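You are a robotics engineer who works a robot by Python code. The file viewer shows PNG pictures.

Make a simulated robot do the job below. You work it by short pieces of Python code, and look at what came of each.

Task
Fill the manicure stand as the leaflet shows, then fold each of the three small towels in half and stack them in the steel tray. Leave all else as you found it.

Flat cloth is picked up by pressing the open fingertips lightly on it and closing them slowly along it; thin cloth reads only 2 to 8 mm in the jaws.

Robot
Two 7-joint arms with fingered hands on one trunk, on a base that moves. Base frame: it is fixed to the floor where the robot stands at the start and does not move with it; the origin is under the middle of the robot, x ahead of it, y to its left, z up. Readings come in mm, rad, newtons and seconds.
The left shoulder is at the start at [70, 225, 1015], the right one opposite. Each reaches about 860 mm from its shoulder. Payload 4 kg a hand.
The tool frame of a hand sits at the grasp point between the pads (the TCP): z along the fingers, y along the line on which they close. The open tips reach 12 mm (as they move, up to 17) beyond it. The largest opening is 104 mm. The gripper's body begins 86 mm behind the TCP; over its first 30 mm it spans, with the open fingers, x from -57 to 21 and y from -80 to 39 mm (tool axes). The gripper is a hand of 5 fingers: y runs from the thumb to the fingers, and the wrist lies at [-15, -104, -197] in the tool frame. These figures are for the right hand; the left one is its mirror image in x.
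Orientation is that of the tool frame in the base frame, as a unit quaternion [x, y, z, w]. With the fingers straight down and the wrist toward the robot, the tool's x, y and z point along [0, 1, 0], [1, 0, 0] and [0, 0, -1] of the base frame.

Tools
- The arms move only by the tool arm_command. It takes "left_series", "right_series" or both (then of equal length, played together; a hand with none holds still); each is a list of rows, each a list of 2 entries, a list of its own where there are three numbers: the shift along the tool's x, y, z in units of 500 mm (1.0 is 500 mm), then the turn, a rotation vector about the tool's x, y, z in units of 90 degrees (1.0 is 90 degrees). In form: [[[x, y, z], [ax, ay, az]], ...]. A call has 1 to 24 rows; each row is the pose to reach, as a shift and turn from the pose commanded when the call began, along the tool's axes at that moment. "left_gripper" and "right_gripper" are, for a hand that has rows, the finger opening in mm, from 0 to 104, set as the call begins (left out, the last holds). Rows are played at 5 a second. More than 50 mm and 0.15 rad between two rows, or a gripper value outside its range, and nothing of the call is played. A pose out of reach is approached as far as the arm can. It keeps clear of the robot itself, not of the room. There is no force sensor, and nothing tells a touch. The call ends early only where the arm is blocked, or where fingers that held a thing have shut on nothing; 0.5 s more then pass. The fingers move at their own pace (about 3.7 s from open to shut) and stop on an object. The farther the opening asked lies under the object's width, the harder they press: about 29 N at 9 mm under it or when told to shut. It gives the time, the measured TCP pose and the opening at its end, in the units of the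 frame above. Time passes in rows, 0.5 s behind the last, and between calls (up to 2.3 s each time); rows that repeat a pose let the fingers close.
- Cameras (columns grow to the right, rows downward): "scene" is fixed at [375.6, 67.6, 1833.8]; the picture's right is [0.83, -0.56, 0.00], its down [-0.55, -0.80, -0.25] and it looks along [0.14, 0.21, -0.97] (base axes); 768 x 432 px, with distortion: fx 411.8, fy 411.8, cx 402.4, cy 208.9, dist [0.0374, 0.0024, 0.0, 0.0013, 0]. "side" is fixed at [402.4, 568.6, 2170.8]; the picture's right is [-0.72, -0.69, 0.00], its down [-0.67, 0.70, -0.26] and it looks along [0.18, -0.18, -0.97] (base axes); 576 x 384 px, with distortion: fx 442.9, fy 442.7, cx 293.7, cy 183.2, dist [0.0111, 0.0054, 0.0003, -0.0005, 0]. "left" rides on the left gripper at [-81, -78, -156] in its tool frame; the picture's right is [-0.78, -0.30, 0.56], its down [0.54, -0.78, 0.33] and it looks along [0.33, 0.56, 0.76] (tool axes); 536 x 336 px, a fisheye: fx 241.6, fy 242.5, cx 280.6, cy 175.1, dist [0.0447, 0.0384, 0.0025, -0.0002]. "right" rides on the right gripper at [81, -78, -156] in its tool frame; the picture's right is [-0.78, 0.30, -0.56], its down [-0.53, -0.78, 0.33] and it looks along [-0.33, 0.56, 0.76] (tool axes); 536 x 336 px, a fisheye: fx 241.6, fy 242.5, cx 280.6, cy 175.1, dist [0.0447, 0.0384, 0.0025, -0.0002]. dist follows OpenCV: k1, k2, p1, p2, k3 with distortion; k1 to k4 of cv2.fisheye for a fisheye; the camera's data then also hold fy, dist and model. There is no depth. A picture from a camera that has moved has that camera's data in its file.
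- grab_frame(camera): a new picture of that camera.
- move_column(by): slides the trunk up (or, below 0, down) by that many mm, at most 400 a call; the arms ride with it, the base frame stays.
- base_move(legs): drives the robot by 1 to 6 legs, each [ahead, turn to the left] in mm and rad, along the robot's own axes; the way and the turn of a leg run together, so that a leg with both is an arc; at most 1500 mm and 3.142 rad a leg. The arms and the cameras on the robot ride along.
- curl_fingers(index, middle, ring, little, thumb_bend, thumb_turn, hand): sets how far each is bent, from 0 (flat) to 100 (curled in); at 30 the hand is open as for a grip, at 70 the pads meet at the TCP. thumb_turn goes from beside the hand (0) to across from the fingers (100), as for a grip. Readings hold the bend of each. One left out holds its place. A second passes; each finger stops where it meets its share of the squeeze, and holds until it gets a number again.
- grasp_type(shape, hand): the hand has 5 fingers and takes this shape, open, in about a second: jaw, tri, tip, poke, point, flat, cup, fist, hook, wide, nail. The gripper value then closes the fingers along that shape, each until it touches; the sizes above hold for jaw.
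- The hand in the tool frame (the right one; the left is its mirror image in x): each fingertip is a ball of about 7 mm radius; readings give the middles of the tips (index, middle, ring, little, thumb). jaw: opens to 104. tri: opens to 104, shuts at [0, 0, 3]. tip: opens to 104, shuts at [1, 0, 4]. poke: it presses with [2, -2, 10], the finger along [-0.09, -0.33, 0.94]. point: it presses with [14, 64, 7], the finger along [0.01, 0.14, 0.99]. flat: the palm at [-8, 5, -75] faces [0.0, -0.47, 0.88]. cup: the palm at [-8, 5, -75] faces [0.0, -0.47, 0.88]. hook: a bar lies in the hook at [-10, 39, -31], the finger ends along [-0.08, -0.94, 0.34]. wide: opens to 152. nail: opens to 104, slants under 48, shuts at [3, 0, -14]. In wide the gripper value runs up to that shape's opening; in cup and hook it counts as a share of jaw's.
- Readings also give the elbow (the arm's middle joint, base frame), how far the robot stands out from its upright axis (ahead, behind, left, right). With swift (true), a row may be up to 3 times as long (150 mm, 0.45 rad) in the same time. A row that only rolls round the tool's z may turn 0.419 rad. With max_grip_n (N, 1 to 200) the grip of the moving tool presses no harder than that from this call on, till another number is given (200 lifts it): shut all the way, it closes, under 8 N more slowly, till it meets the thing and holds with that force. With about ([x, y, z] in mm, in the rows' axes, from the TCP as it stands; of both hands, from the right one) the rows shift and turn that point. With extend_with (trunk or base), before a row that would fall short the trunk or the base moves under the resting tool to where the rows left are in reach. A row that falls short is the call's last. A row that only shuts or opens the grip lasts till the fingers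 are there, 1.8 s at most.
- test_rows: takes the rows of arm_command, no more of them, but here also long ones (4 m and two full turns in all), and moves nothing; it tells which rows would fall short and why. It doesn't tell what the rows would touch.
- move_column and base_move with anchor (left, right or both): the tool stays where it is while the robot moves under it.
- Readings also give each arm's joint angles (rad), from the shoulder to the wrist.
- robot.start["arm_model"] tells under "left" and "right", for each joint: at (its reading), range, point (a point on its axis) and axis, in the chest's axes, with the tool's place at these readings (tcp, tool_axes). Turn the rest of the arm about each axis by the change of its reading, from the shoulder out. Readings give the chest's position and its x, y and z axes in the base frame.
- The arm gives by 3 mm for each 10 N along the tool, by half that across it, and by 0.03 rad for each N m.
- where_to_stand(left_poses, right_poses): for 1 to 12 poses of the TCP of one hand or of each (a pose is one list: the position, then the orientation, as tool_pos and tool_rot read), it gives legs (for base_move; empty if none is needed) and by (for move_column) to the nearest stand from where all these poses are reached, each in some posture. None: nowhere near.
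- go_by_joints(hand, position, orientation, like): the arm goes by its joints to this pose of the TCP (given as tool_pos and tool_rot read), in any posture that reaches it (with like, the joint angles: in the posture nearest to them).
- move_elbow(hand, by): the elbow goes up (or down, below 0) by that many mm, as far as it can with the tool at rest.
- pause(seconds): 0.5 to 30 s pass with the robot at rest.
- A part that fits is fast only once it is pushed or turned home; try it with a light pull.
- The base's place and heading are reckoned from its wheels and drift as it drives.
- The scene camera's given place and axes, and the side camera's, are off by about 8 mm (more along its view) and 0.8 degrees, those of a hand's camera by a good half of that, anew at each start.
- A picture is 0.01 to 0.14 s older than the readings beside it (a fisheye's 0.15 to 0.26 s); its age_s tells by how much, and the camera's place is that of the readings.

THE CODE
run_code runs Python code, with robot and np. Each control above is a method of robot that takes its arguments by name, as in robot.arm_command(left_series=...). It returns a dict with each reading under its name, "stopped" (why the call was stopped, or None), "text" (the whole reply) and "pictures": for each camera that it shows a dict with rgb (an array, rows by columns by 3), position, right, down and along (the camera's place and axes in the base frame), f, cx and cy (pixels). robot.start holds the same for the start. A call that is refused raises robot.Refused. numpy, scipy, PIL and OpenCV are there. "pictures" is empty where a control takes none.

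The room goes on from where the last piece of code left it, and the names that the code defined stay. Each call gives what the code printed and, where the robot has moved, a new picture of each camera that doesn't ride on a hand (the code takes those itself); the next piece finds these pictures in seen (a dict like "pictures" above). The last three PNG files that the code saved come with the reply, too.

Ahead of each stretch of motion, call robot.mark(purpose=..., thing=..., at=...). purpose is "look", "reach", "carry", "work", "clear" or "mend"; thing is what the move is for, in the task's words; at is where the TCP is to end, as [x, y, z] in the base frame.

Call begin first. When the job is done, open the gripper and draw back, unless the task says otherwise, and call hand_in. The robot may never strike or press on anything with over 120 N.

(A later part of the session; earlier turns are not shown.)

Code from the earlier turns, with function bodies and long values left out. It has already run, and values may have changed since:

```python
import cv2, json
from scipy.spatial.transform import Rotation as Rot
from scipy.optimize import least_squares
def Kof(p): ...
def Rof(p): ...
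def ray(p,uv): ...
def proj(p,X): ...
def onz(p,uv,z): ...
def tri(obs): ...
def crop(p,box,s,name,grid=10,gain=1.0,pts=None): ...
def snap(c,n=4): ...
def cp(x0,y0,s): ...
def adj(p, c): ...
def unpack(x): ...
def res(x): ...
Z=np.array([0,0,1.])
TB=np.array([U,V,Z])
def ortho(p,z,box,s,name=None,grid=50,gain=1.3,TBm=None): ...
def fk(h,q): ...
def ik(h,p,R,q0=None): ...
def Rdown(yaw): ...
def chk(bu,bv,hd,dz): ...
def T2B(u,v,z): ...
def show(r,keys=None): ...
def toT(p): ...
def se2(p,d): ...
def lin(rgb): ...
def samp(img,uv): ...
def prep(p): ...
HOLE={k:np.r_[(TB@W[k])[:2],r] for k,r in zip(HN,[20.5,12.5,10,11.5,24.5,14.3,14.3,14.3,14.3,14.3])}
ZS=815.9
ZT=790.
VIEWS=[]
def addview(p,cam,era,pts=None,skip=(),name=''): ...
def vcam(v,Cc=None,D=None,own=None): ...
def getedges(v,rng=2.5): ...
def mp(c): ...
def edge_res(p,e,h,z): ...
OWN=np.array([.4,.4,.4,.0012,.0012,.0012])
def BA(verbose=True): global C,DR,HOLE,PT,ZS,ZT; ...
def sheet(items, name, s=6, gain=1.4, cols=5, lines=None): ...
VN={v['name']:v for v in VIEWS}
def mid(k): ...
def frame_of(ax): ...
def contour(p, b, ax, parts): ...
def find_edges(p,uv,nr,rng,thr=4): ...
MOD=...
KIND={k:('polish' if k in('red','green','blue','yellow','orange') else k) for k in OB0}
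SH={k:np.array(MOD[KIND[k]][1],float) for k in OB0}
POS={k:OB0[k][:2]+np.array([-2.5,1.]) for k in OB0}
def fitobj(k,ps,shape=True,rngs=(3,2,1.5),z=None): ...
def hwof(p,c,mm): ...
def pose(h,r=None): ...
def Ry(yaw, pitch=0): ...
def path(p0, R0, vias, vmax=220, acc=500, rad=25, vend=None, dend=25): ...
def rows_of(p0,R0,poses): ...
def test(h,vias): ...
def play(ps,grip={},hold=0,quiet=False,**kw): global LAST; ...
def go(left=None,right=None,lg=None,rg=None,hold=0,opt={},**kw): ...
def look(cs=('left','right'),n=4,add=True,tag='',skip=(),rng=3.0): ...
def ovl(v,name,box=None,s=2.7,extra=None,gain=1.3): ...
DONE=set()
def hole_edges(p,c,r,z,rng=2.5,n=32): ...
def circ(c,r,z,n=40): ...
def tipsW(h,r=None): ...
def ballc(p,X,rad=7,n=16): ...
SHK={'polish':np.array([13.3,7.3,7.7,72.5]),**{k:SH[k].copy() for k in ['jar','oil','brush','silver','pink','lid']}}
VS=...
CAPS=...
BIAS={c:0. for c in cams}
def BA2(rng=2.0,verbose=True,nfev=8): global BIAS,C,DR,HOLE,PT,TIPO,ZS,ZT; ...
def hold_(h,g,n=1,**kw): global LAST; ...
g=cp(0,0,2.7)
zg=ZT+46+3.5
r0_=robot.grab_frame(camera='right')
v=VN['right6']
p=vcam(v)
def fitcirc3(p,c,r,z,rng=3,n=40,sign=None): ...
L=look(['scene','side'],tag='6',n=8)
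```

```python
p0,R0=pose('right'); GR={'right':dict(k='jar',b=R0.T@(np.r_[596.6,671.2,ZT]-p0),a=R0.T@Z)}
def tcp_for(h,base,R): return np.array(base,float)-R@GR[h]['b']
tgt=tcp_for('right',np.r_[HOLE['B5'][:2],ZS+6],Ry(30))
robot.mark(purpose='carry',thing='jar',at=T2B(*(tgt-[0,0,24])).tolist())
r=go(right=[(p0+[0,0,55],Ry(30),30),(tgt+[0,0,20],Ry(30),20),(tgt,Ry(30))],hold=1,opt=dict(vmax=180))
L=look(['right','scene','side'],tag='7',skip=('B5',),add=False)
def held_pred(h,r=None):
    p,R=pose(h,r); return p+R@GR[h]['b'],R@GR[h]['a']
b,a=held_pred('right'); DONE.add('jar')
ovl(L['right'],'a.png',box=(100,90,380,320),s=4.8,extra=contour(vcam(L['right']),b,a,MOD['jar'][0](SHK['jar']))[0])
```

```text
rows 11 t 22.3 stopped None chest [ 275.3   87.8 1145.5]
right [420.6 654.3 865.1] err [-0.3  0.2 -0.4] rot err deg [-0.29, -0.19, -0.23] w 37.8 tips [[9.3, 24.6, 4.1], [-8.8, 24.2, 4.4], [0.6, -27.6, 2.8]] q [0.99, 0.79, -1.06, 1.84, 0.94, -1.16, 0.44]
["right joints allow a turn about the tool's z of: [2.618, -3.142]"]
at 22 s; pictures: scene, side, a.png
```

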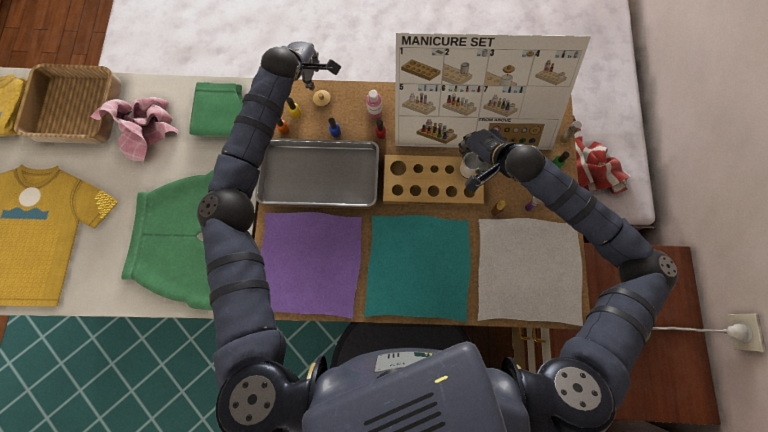

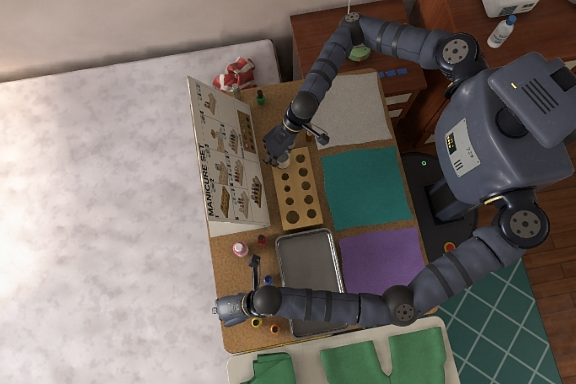

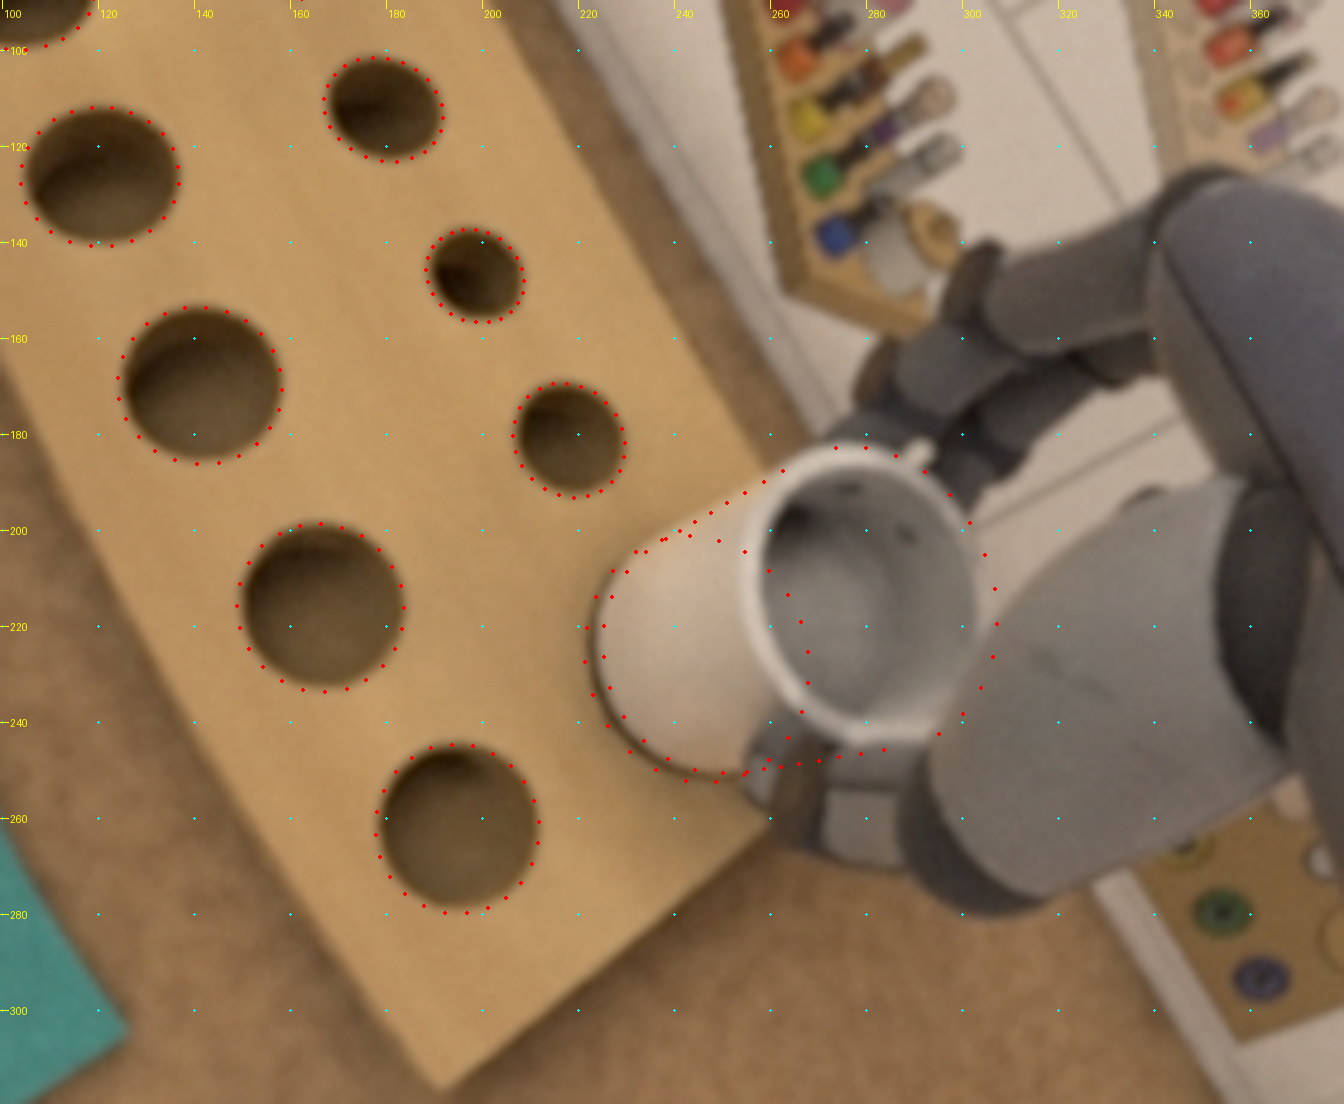

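```python
def refine_cam(v,wt=1.0,verbose=True):
    # small pose correction of one picture from the hole rims
    for rng in (2.5,1.5):
        getedges(v,rng)
        if not v['edges']: return vcam(v)
        sg=OWN*2*wt
        def f(y):
            p=vcam(v,own=y*sg); a=np.concatenate([edge_res(p,e,HOLE[k],ZS)-BIAS[v['cam']] for k,e in v['edges'].items()])
            return np.r_[y,np.sign(a)*np.sqrt(np.log1p((a/.35)**2))*.35/.4]
        s=least_squares(f,v['own']/sg); v['own']=s.x*sg
    if verbose: print(v['name'],'own',s.x.round(1),'rms',np.sqrt(np.mean(s.fun[6:]**2)).round(2),list(v['edges']))
    return vcam(v)
def occl(v,uv,h):
    # crude mask of the fingers of hand h in this picture
    p=vcam(v); r=v['r']; pp,R=pose(h,r); T=np.array(r[h+'_fingertips']); ok=np.ones(len(uv),bool)
    d=ray(p,uv).reshape(-1,3)
    for x,rad in [(T[4],8),(T[4]+[0,-7,-12],10),(T[4]*[1,.5,1]+[0,-26,-28],11),(T[4]*[1,.3,1]+[0,-30,-48],17),(np.array([0,-25,-68.]),22)]:
        w=pp+R@x-p['position']; ok&=np.linalg.norm(w-d*(d@w)[:,None],axis=1)>rad
    return ok
def fit_held(h,views,parts=None,sig=(.8,.8,.8,3,3),name='a.png',b0=None,a0=None,draw=True,rngs=(4,2.5,1.5),wts=None):
    k=GR[h]['k']; parts=parts or MOD[KIND[k]][0](SH[k]); r=views[0]['r']
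    if b0 is None: b0,a0=held_pred(h,r)
    pp,R=pose(h,r); hg=(pp+R@[0,0,3.5]-b0)@a0; g0=b0+a0*hg; y=np.zeros(5); sig=np.array(sig,float)
    def ba(y):
        z=y*sig; a=Rot.from_rotvec(np.radians([z[3],z[4],0])).apply(a0); return g0+z[:3]-a*hg,a
    for rng in rngs:
        E=[]
        for v in views:
            p=vcam(v); uv,nr=contour(p,*ba(y),parts); e,ok,st=find_edges(p,uv,nr,rng if v['cam']==h else min(rng,2))
            if v['cam']==h: ok&=occl(v,uv,h)
            E.append((p,e,ok,st,1 if v['cam']==h else .6))
        def f(y):
            out=[y]
            for p,e,ok,st,w in E:
                uv,nr=contour(p,*ba(y),parts); a=np.sum((e-uv)*nr,1)[ok]; out.append(w*np.sign(a)*np.sqrt(np.log1p((a/.5)**2))*.5/.5*np.minimum(st[ok]/15,1)**.5)
            return np.concatenate(out)
        s=least_squares(f,y); y=s.x
    b,a=ba(y); print('held',k,'grip shift',(y*sig)[:3].round(2).tolist(),'tilt',(y*sig)[3:].round(2).tolist(),'base',b.round(2).tolist(),'axis deg',np.degrees(a[:2]).round(2).tolist(),'rms',np.sqrt(np.mean(s.fun[5:]**2)).round(2))
    if draw:
        Hh=max(SH[k][-1],55)
        sheet([(p,b+a*Hh*.45,int(hwof(p,b+a*Hh*.45,Hh*.75)),[('red',contour(p,b,a,parts)[0]),('cyan',e[ok])]) for p,e,ok,st,w in E],name,s=min(700,1500//len(E)),gain=1.6)
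    return b,a
jp=[('near',1.,24.0,15),('side',3,24.2,50,24.2,8),('all',58.1,20.6,30)]
fit_held('right',[VN['right6']],jp,b0=np.r_[596.6,671.2,ZT],a0=Z,sig=(2,2,.01,3,3),name='b.png')
refine_cam(L['right'])
b,a=fit_held('right',[L['right']],jp)
print('to hole',HOLE['B5'][:2]-b[:2])
```

```text
held jar grip shift [-0.54, -0.27, -0.0] tilt [0.56, 0.24] base [595.87, 671.37, 782.09] axis deg [0.24, -0.56] rms 0.41
right7 own [-0.3  0.1 -0.5 -0.5 -0.   0.2] rms 0.3 ['B1', 'B2', 'B3', 'B4', 'F1', 'F2', 'F3', 'F4', 'F5']
held jar grip shift [-0.52, -1.06, -0.3] tilt [-0.04, 0.27] base [419.37, 652.84, 816.09] axis deg [0.22, 0.55] rms 0.26
to hole [0.9 1.2]
at 22 s; pictures: b.png, a.png
```

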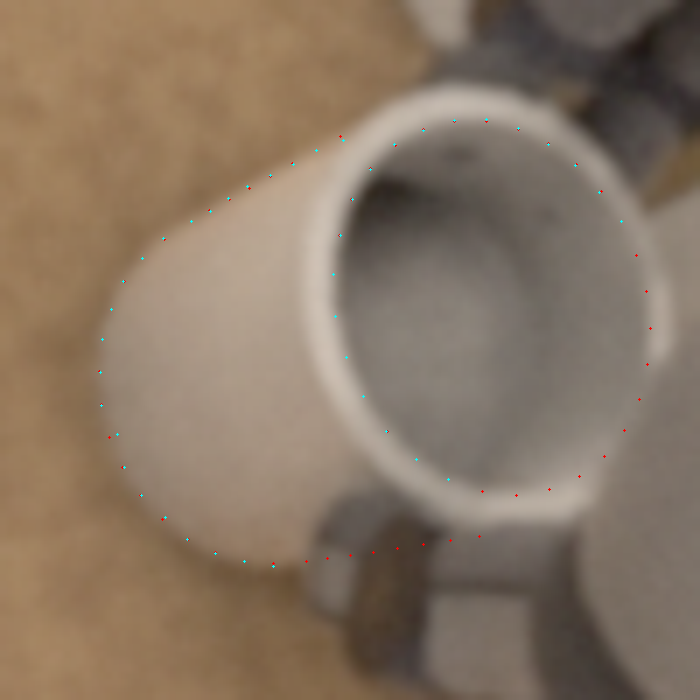

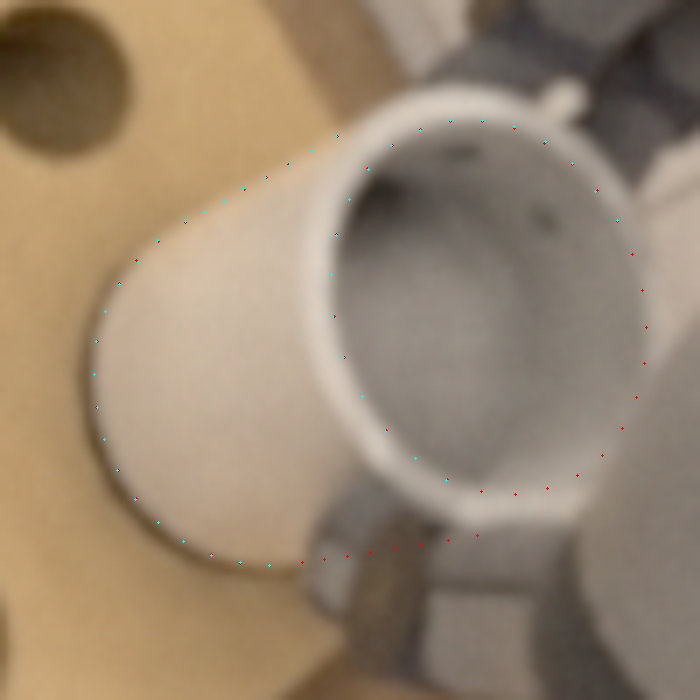

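```python
DEPTH=18.0
def insert(h,b,a,hole,extra=0.3,fixtilt=True,zfloor=None,vs=28):
    p0,R0=pose(h); Rc=Rot.from_rotvec(np.cross(a,Z)).as_matrix() if fixtilt else np.eye(3)
    off=Rc@(p0-b); R1=Rc@R0; zf=(ZS-DEPTH if zfloor is None else zfloor)-extra
    top=b[2]-1.0; c=np.array(hole[:2],float)
    zs=[top,top-2.0]; z=top-2.0
    n=int(np.ceil((z-zf)/(vs*.2)))
    zs+=list(np.interp(np.arange(1,n+1),[0,n-1,n],[z,zf+min(2.5,(z-zf)/n),zf]))
    poses=[(np.r_[c,zz]+off,R1) for zz in zs]
    GR[h]['b']=R0.T@(b-p0); GR[h]['a']=R0.T@a
    return play({h:poses})
r=insert('right',b,a,HOLE['B5'])
L=look(['right','scene'],tag='8',skip=('B5',),add=False); refine_cam(L['right'])
b,a=fit_held('right',[L['right']],[('side',22,24.2,50,24.2,8),('all',58.1,20.6,30)],name='b.png')
ovl(L['right'],'a.png',box=(100,90,380,320),s=4.8)
```

```text
rows 6 t 23.8 stopped None chest [ 275.1   87.5 1145.5]
right [421.7 655.2 842.6] err [0.3 0.2 1.1] rot err deg [0.06, 0.34, 0.0] w 37.5 tips [[9.3, 24.6, 4.1], [-9.6, 25.0, 3.8], [-1.6, -28.7, 2.5]] q [0.95, 0.79, -1.07, 1.82, 0.9, -1.11, 0.43]
["right joints allow a turn about the tool's z of: [2.618, -3.142]"]
right8 own [-1.3  0.1  0.3 -0.  -0.3  0.2] rms 0.3 ['B1', 'B2', 'B3', 'B4', 'F1', 'F2', 'F3', 'F4', 'F5']
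held jar grip shift [-0.3, -0.02, -0.09] tilt [-0.05, -0.07] base [420.1, 654.19, 793.5] axis deg [0.27, -0.01] rms 0.3
at 24 s; pictures: scene, side, b.png, a.png
```

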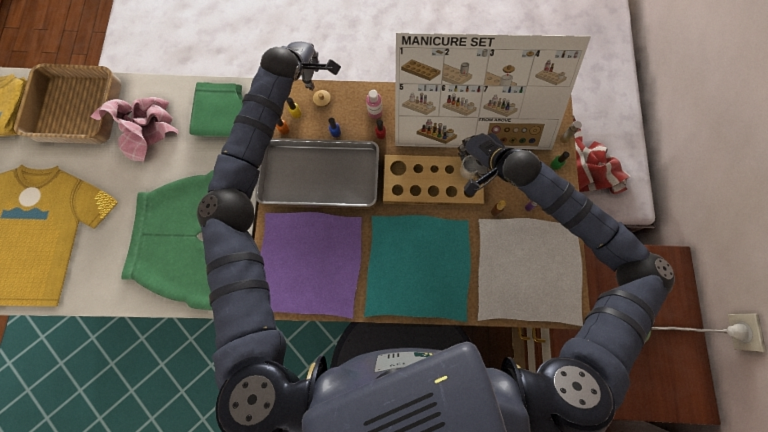

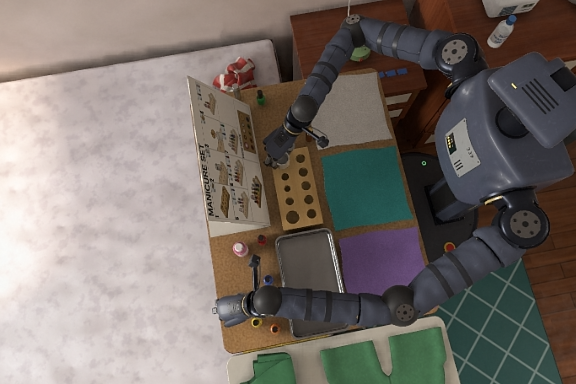

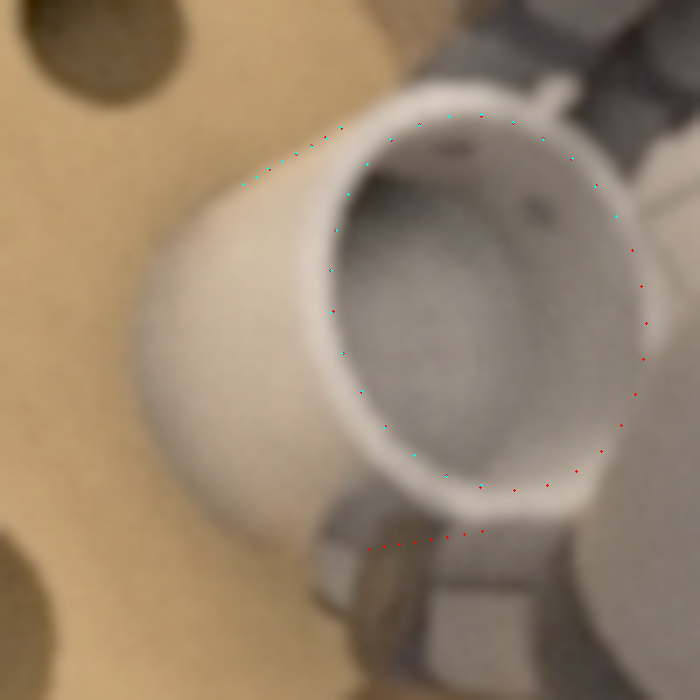

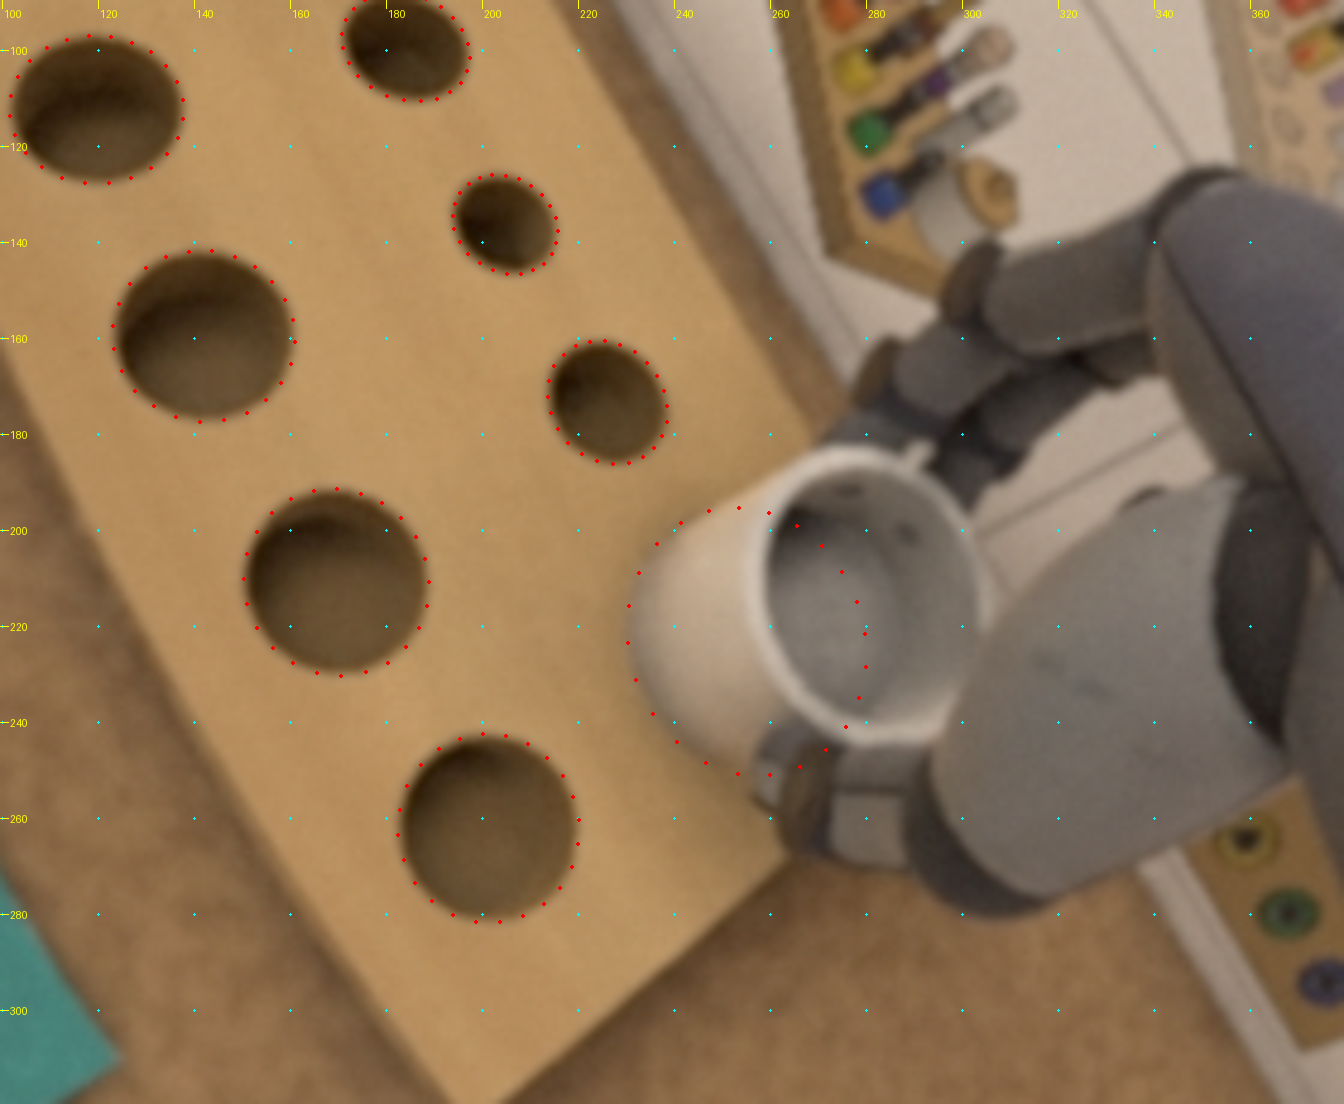

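```python
L=look(['left'],tag='8',n=8,add=False); v=L['left']
for k in ('tips',): v[k]=VN['left2'][k]
v['tipX']=tipsW('left')[[0,1,4]]; v['R']=pose('left')[1]
# image shift between lagging and settled picture
a_=VN['left2']['raw']['rgb'][190:270,290:370,0].astype(np.float32); b_=v['raw']['rgb'][190:270,290:370,0].astype(np.float32)
print(cv2.phaseCorrelate(a_,b_), v['raw']['position']-VN['left2']['raw']['position'])
a_=VN['right5']['raw']['rgb'][20:110,20:170,0].astype(np.float32); b_=VN['right6']['raw']['rgb'][20:110,20:170,0].astype(np.float32)
print(cv2.phaseCorrelate(a_,b_))
for n_ in ('right5','right6'): VN[n_]['own']=np.zeros(6); refine_cam(VN[n_],wt=2); print(vcam(VN[n_])['position']-vcam(VN[n_],own=np.zeros(6))['position'])
crop(v['raw'],(300,195,365,265),16,'a.png',gain=1.2,grid=10)
```

```text
((0.13744372091168344, -0.14933588901601524), 1.0122126872837542) [ 0.3 -0.3  0.3]
((-0.023566137310709223, -2.242187202923425), 0.2771915899206091)
right5 own [ 1.1 -0.8 -1.   0.2  0.1  0.1] rms 0.27 ['B4', 'B5', 'F3', 'F4', 'F5']
[-0.3  0.6  2.7]
right6 own [-0.2  0.2  0.2 -0.2  0.3  0. ] rms 0.26 ['B4', 'B5', 'F4', 'F5']
[ 0.1 -0.2 -0.5]
at 24 s; pictures: a.png
```

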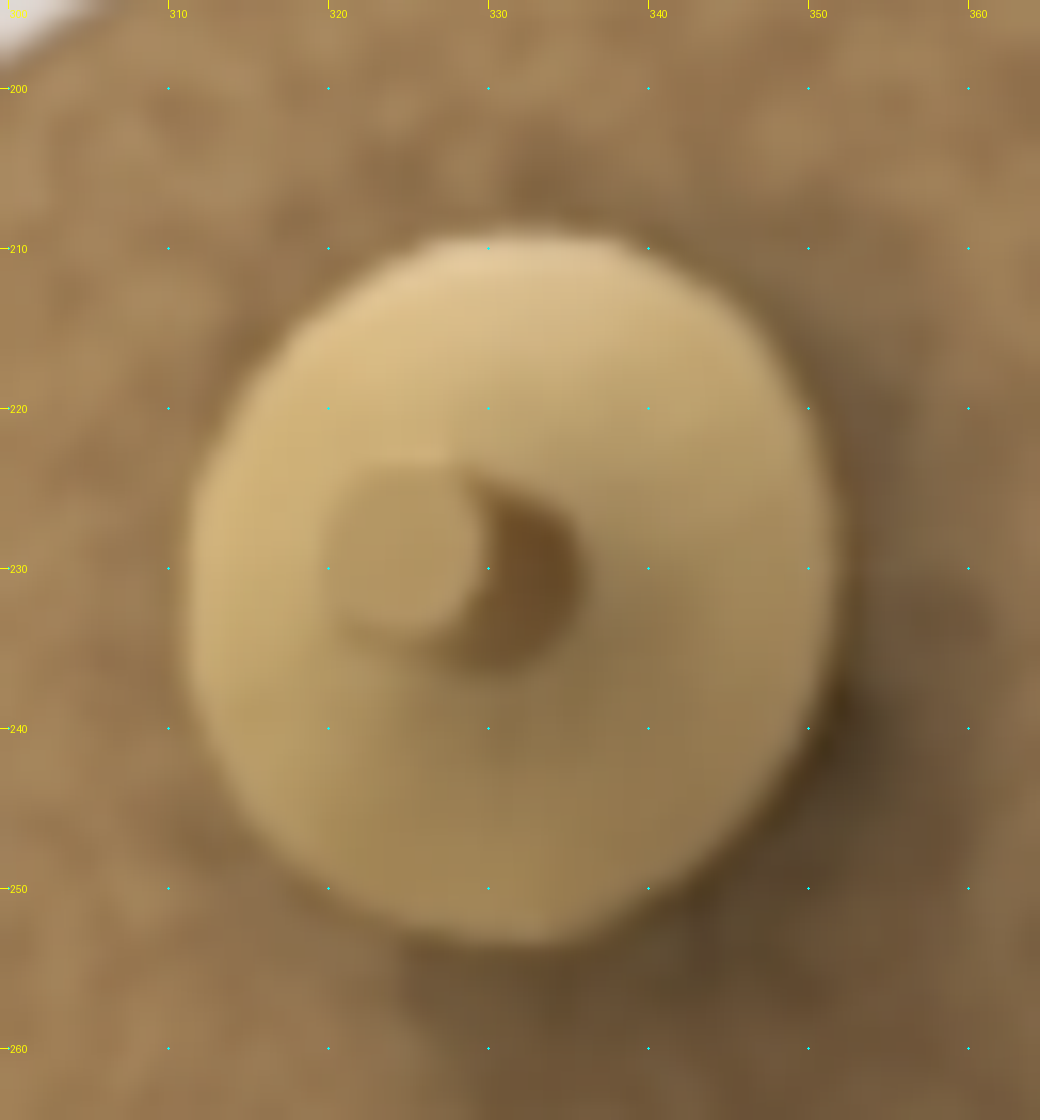

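```python
VIEWS[:]=[v for v in VIEWS if v['name'] not in('right3','right4')]+[VN['right6'],VN['right7']]
VS.pop('jar'); VS['oil']=['left0','scene1','right2']; CAPS.pop('brush'); bpos=POS['brush'].copy()
for n_ in ('right6','right7'): VN[n_]['own']*=0
BA2(1.6,True,4)
print(bpos)
def h_on_axis(p,uv,c):
    d=ray(p,uv); t=((np.array(c)-p['position'][:2])@d[:2])/(d[:2]@d[:2]); X=p['position']+t*d; return X[2]-ZT,np.linalg.norm(X[:2]-c),t/p['f']
p=vcam(VN['left2'])
print('knob top',h_on_axis(p,(324.5,228.8),POS['lid']),'knob base',h_on_axis(p,(330.2,230.7),POS['lid']))
```

```text
{'prior': 0.54, 'scene1 holes': 0.2, 'scene1 pts': 0.45, 'side1 holes': 0.28, 'side1 pts': 0.47, 'left0 holes': 0.24, 'left0 pts': 0.55, 'right0 pts': 0.64, 'left1 holes': 0.2, 'left1 pts': 0.87, 'right1 holes': 0.2, 'right1 pts': 0.47, 'right2 holes': 0.22, 'right2 tips': 0.73, 'left2 tips': 0.43, 'right6 holes': 0.22, 'right7 holes': 0.24, 'left0 obj': 0.28, 'scene1 obj': 0.3, 'right2 obj': 0.36, 'right1 obj': 0.38, 'scene0 obj': 0.37, 'side1 obj': 0.32, 'left1 obj': 0.29, 'side1 caps': 0.48, 'left2 caps': 0.45, 'left2 obj': 0.42}
ZS,ZT 810.8909972421003 782.5053619513835 [1.7 1.7] [0.5 0.9 0.1] tipo [-0.7  0.9 -1.   0.5 -0.1  0.2] step 0.13510043783522155
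scene [-9.2  2.9 15.3] [0.48, -0.01, -0.34]
side [-0.3  4.5 -5.6] [-0.22, 0.04, 0.3]
left [3.6 3.9 4. ] [0.3, 0.54, 0.31]
right [2.5 2.  0.6] [-0.43, -0.1, 0.11]
left0 [0.4 0.  0.2 0.4 0.3 0.3]
right0 [-0.3  0.2  0.3 -0.5 -0.1 -0.6]
left1 [ 0.4 -0.2  0.1 -0.1  0.6 -0.2]
right1 [ 0.3 -0.2  0.2  0.5  0.2  0.5]
right2 [ 0.9 -0.1 -0.8  0.5 -0.1  0. ]
left2 [-0.8  0.1 -0.2 -0.1 -0.7  0.1]
right6 [-0.3  0.3  0.7 -0.5  0.2 -0.3]
right7 [-0.4 -0.  -0.6 -0.3 -0.3  0.4]
B1 [235.68, 656.1, 21.01]
B2 [287.54, 655.57, 12.93]
B3 [329.56, 655.12, 10.46]
B4 [368.66, 654.63, 11.97]
B5 [419.87, 654.12, 25.14]
F1 [234.92, 596.02, 14.96]
F2 [280.98, 595.48, 15.01]
F3 [327.03, 594.99, 15.04]
F4 [373.1, 594.46, 15.05]
F5 [419.2, 593.97, 15.05]
oil [488.8, 549.76] [10.9, 8.18, 82.59]
brush [573.74, 562.12] [8.48, 9.02, 13.84, 92.5]
silver [681.57, 755.32] [9.86, 89.93]
green [654.32, 681.68] [13.29, 7.34, 7.74, 74.08]
red [186.04, 762.8] [13.29, 7.34, 7.74, 74.08]
blue [62.52, 766.16] [13.29, 7.34, 7.74, 74.08]
yellow [-49.3, 820.23] [13.29, 7.34, 7.74, 74.08]
orange [-78.28, 770.3] [13.29, 7.34, 7.74, 74.08]
pink [167.42, 830.27] [20.3, 11.85, 95.72]
lid [19.09, 865.2] [24.54, 10.88, 6.66, 26.92]
jar0 [508.71, 631.58] [24.16, 58.07]
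[575.5 562.7]
knob top (np.float64(27.245564632464493), np.float64(0.10746174280501287), np.float64(1.0685760534011082)) knob base (np.float64(11.615423384617088), np.float64(0.07046345900322479), np.float64(1.1274223132594714))
at 24 s; pictures: none, as the robot has not moved
```

```python
robot.mark(purpose='clear',thing='jar',at=T2B(625,600,935).tolist())
r=hold_('right',60)
p0,R0=pose('right'); zg=ZT+21+3.5
robot.mark(purpose='reach',thing='lid of the jar',at=T2B(*POS['lid'],zg).tolist())
ps={'right':path(p0,R0,[(p0+[0,0,75],Ry(30),45),((625,600,935),Ry(15))],vmax=200),
    'left':path(*pose('left'),[((*POS['lid'],ZT+60),Ry(0),25),((*POS['lid'],zg),Ry(0))],vmax=70)}
r=play(ps,{'left':30})
L=look(['left','right'],tag='9',skip=('B5',),add=False)
ovl(L['left'],'a.png',box=(220,150,350,280),s=8,extra=ballc(vcam(L['left']),tipsW('left')[[0,1,4]]))
ovl(L['right'],'b.png')
```

```text
grip t 25.3 None right [421.8 655.  842.1] w 60.8 tips [[9.1, 37.8, 4.4], [-9.3, 36.9, 3.7], [-0.3, -37.8, 3.1]] [47.0, 47.0, 96.0, 96.0, 46.0, 100.0]
rows 10 t 27.9 stopped None chest [ 275.3   87.8 1145.7]
right [625.5 600.7 935.2] err [0.5 0.7 0.2] rot err deg [0.15, -0.31, 0.22] w 60.8 tips [[9.1, 37.8, 4.4], [-9.3, 36.9, 3.7], [-0.3, -37.8, 3.1]] q [0.91, 1.37, -0.86, 1.99, 1.25, -1.07, 0.36]
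left [ 19.4 865.3 807.2] err [0.3 0.1 0.2] rot err deg [-0.03, 0.11, -0.25] w 29.4 tips [[-9.0, 21.8, 4.4], [9.5, 22.3, 3.5], [-0.6, -22.8, 2.4]] q [1.23, 0.32, -1.16, 0.59, 0.99, -0.83, 0.28]
["left joints allow a turn about the tool's z of: [0.175, -0.698]", "right joints allow a turn about the tool's z of: [2.618, -3.142]"]
at 28 s; pictures: scene, side, a.png, b.png
```

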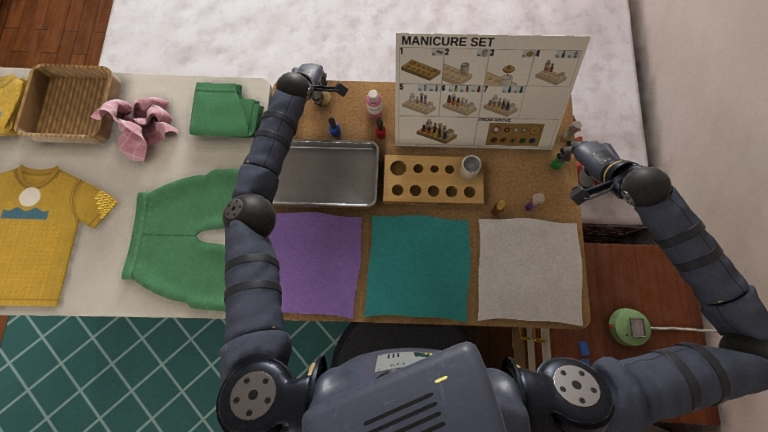

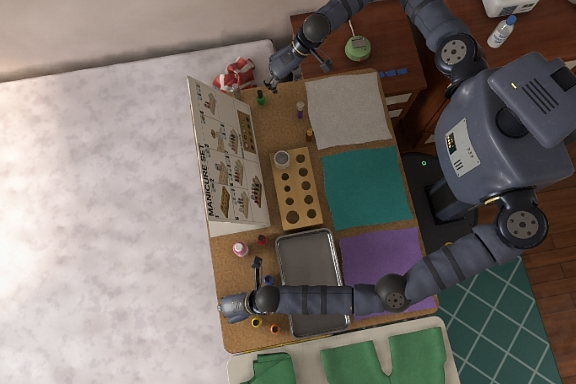

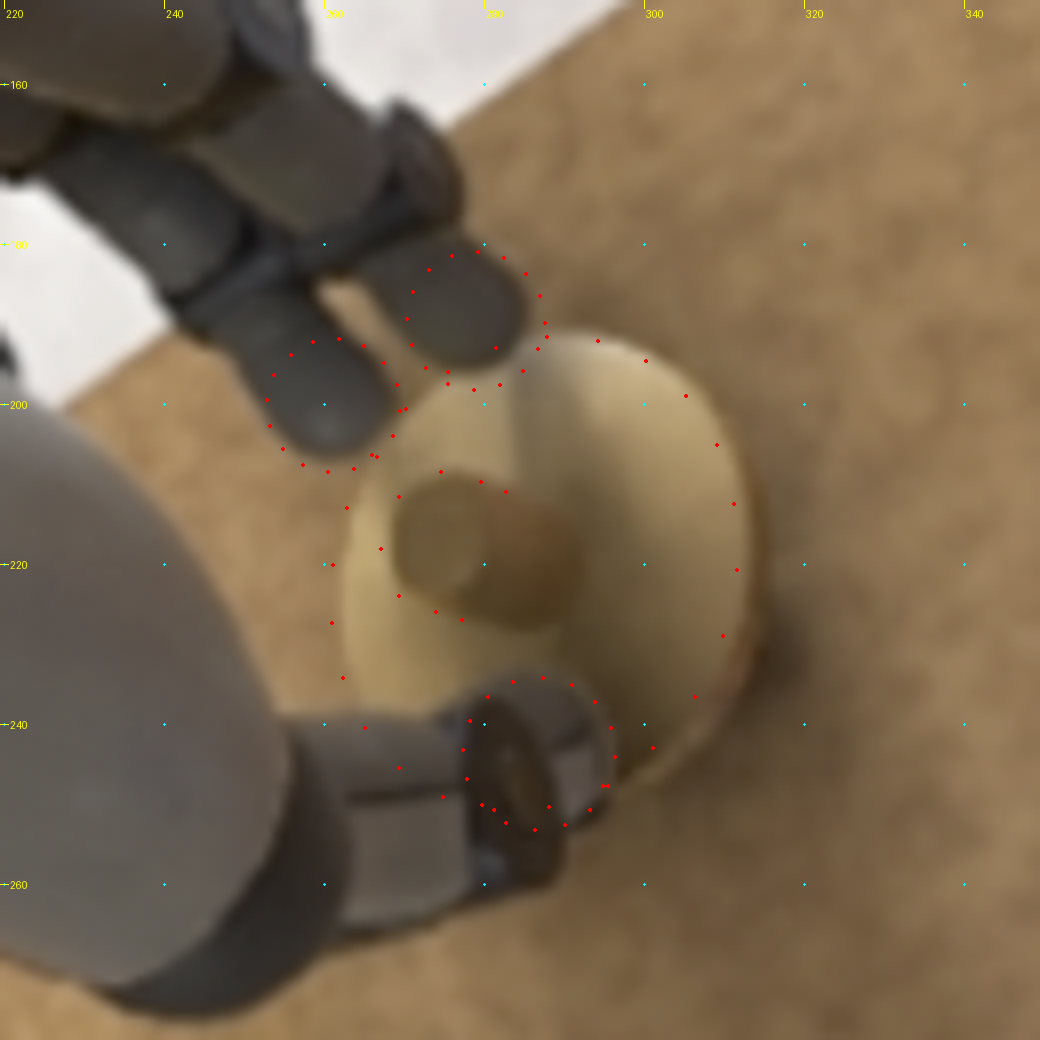

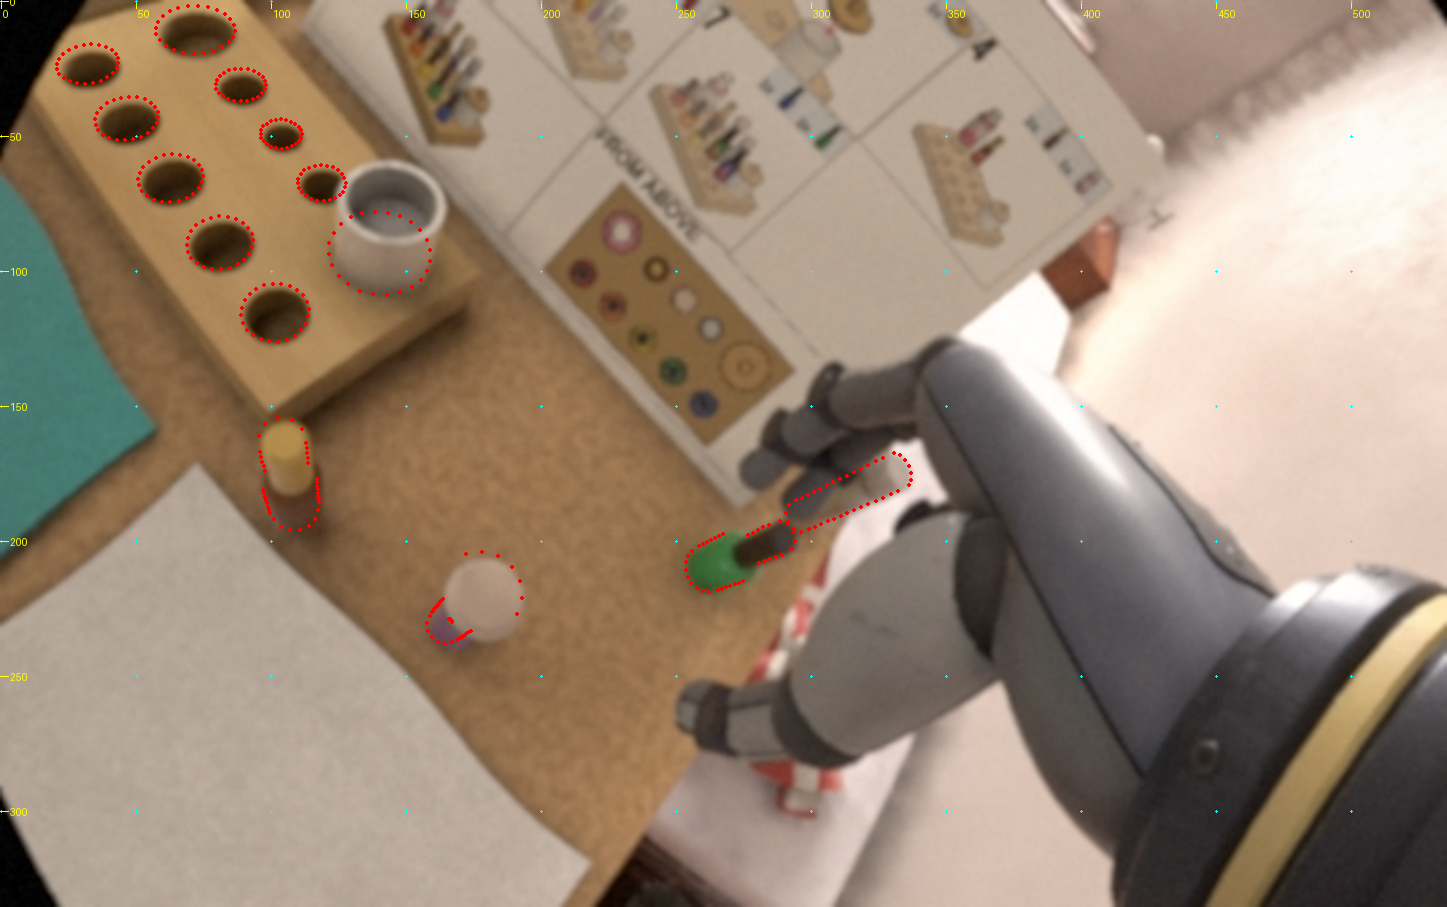

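```python
r=hold_('left',0,max_grip_n=5)
L=look(['left','right'],tag='10',skip=('B5',),add=False)
ovl(L['left'],'a.png',box=(220,150,350,280),s=8,extra=ballc(vcam(L['left']),tipsW('left')[[0,1,4]]))
```

```text
grip t 29.6 None left [ 19.3 864.8 807. ] w 2.8 tips [[-10.1, 9.0, 5.4], [8.2, 9.1, 4.0], [1.3, -11.9, 3.5]] [67.0, 69.0, 97.0, 98.0, 68.0, 100.0]
at 30 s; pictures: scene, side, a.png
```

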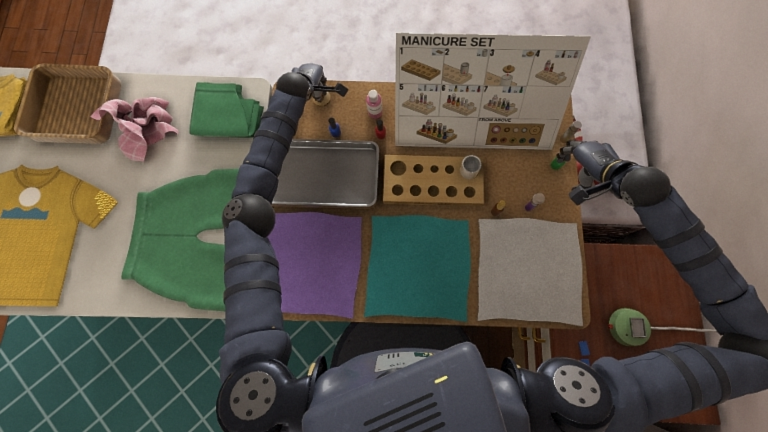

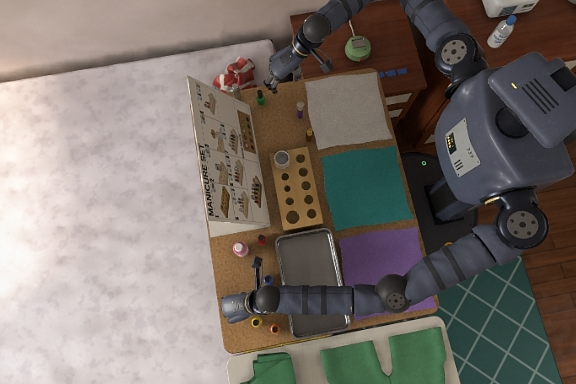

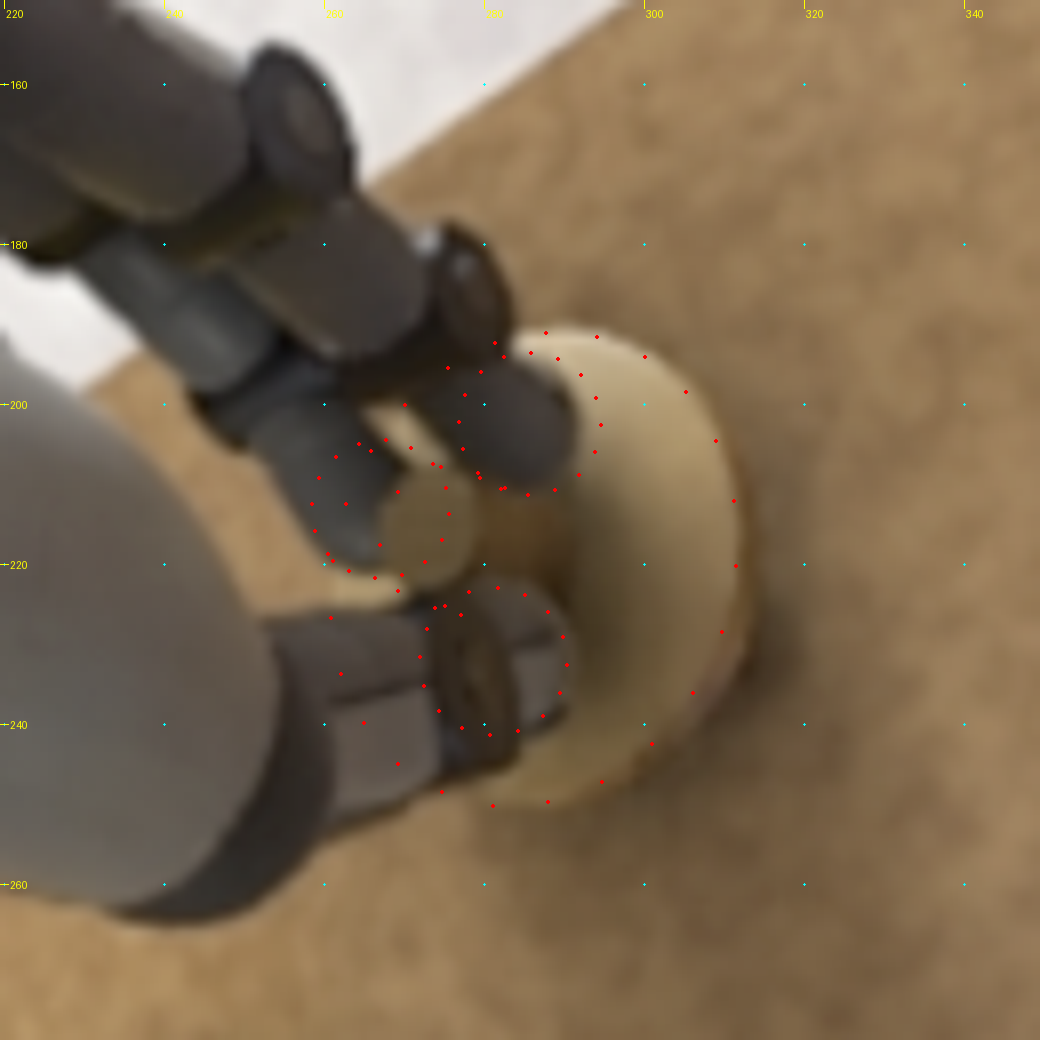

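```python
def set_grip(h,k,xy=None):
    p0,R0=pose(h); GR[h]=dict(k=k,b=R0.T@(np.r_[POS[k] if xy is None else xy,ZT]-p0),a=R0.T@Z); DONE.add(k); return p0,R0
p0,R0=set_grip('left','lid')
JT=ZS-DEPTH+58.0
tgt=tcp_for('left',np.r_[HOLE['B5'][:2],JT+7],Ry(-25))
robot.mark(purpose='carry',thing='lid of the jar',at=T2B(*(tgt-[0,0,14])).tolist())
r=go(left=[(p0+[0,-5,110],Ry(0),50),((170,700,925),Ry(-12),80),(tgt+[0,0,32],Ry(-25),28),(tgt,Ry(-25))],hold=1,opt=dict(vmax=225))
L=look(['left','right','scene','side'],tag='11',skip=('B5',),add=False)
refine_cam(L['left']); refine_cam(L['right'])
b,a=held_pred('left')
def lidpts(p,b,a): return np.r_[contour(p,b,a,[('all',10.9,24.5,24),('near',0,19.5,9)])[0],proj(p,circ(HOLE['B5'],24.1,JT,24))]
ovl(L['left'],'a.png',box=(200,120,460,330),s=5,extra=lidpts(vcam(L['left']),b,a))
sheet([(vcam(L['right']),b,35),(vcam(L['right']),b,35,[('red',lidpts(vcam(L['right']),b,a))]),(vcam(L['scene']),b,20,[('red',lidpts(vcam(L['scene']),b,a))]),(vcam(L['side']),b,20,[('red',lidpts(vcam(L['side']),b,a))])],'b.png',s=650,cols=2)
```

```text
rows 18 t 33.9 stopped None chest [ 275.4   87.8 1145.8]
left [419.7 653.7 883.2] err [-0.1 -0.   0.8] rot err deg [0.16, -0.45, -0.17] w 3.7 tips [[-10.1, 9.0, 5.4], [9.3, 8.0, 4.0], [0.5, -12.4, 2.8]] q [1.27, 0.0, -1.39, 1.38, 0.73, -1.26, 0.95]
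["left joints allow a turn about the tool's z of: [1.571, -1.047]"]
left11 own [ 0.1 -0.3 -0.1 -0.2 -0.1  0.3] rms 0.26 ['B2', 'B3', 'B4', 'F3', 'F4', 'F5']
right11 own [ 0.2 -0.1 -0.5  0.1 -0.2 -0.1] rms 0.3 ['B1', 'B2', 'B3', 'F1', 'F2', 'F3', 'F4', 'F5']
at 34 s; pictures: scene, side, a.png, b.png
```

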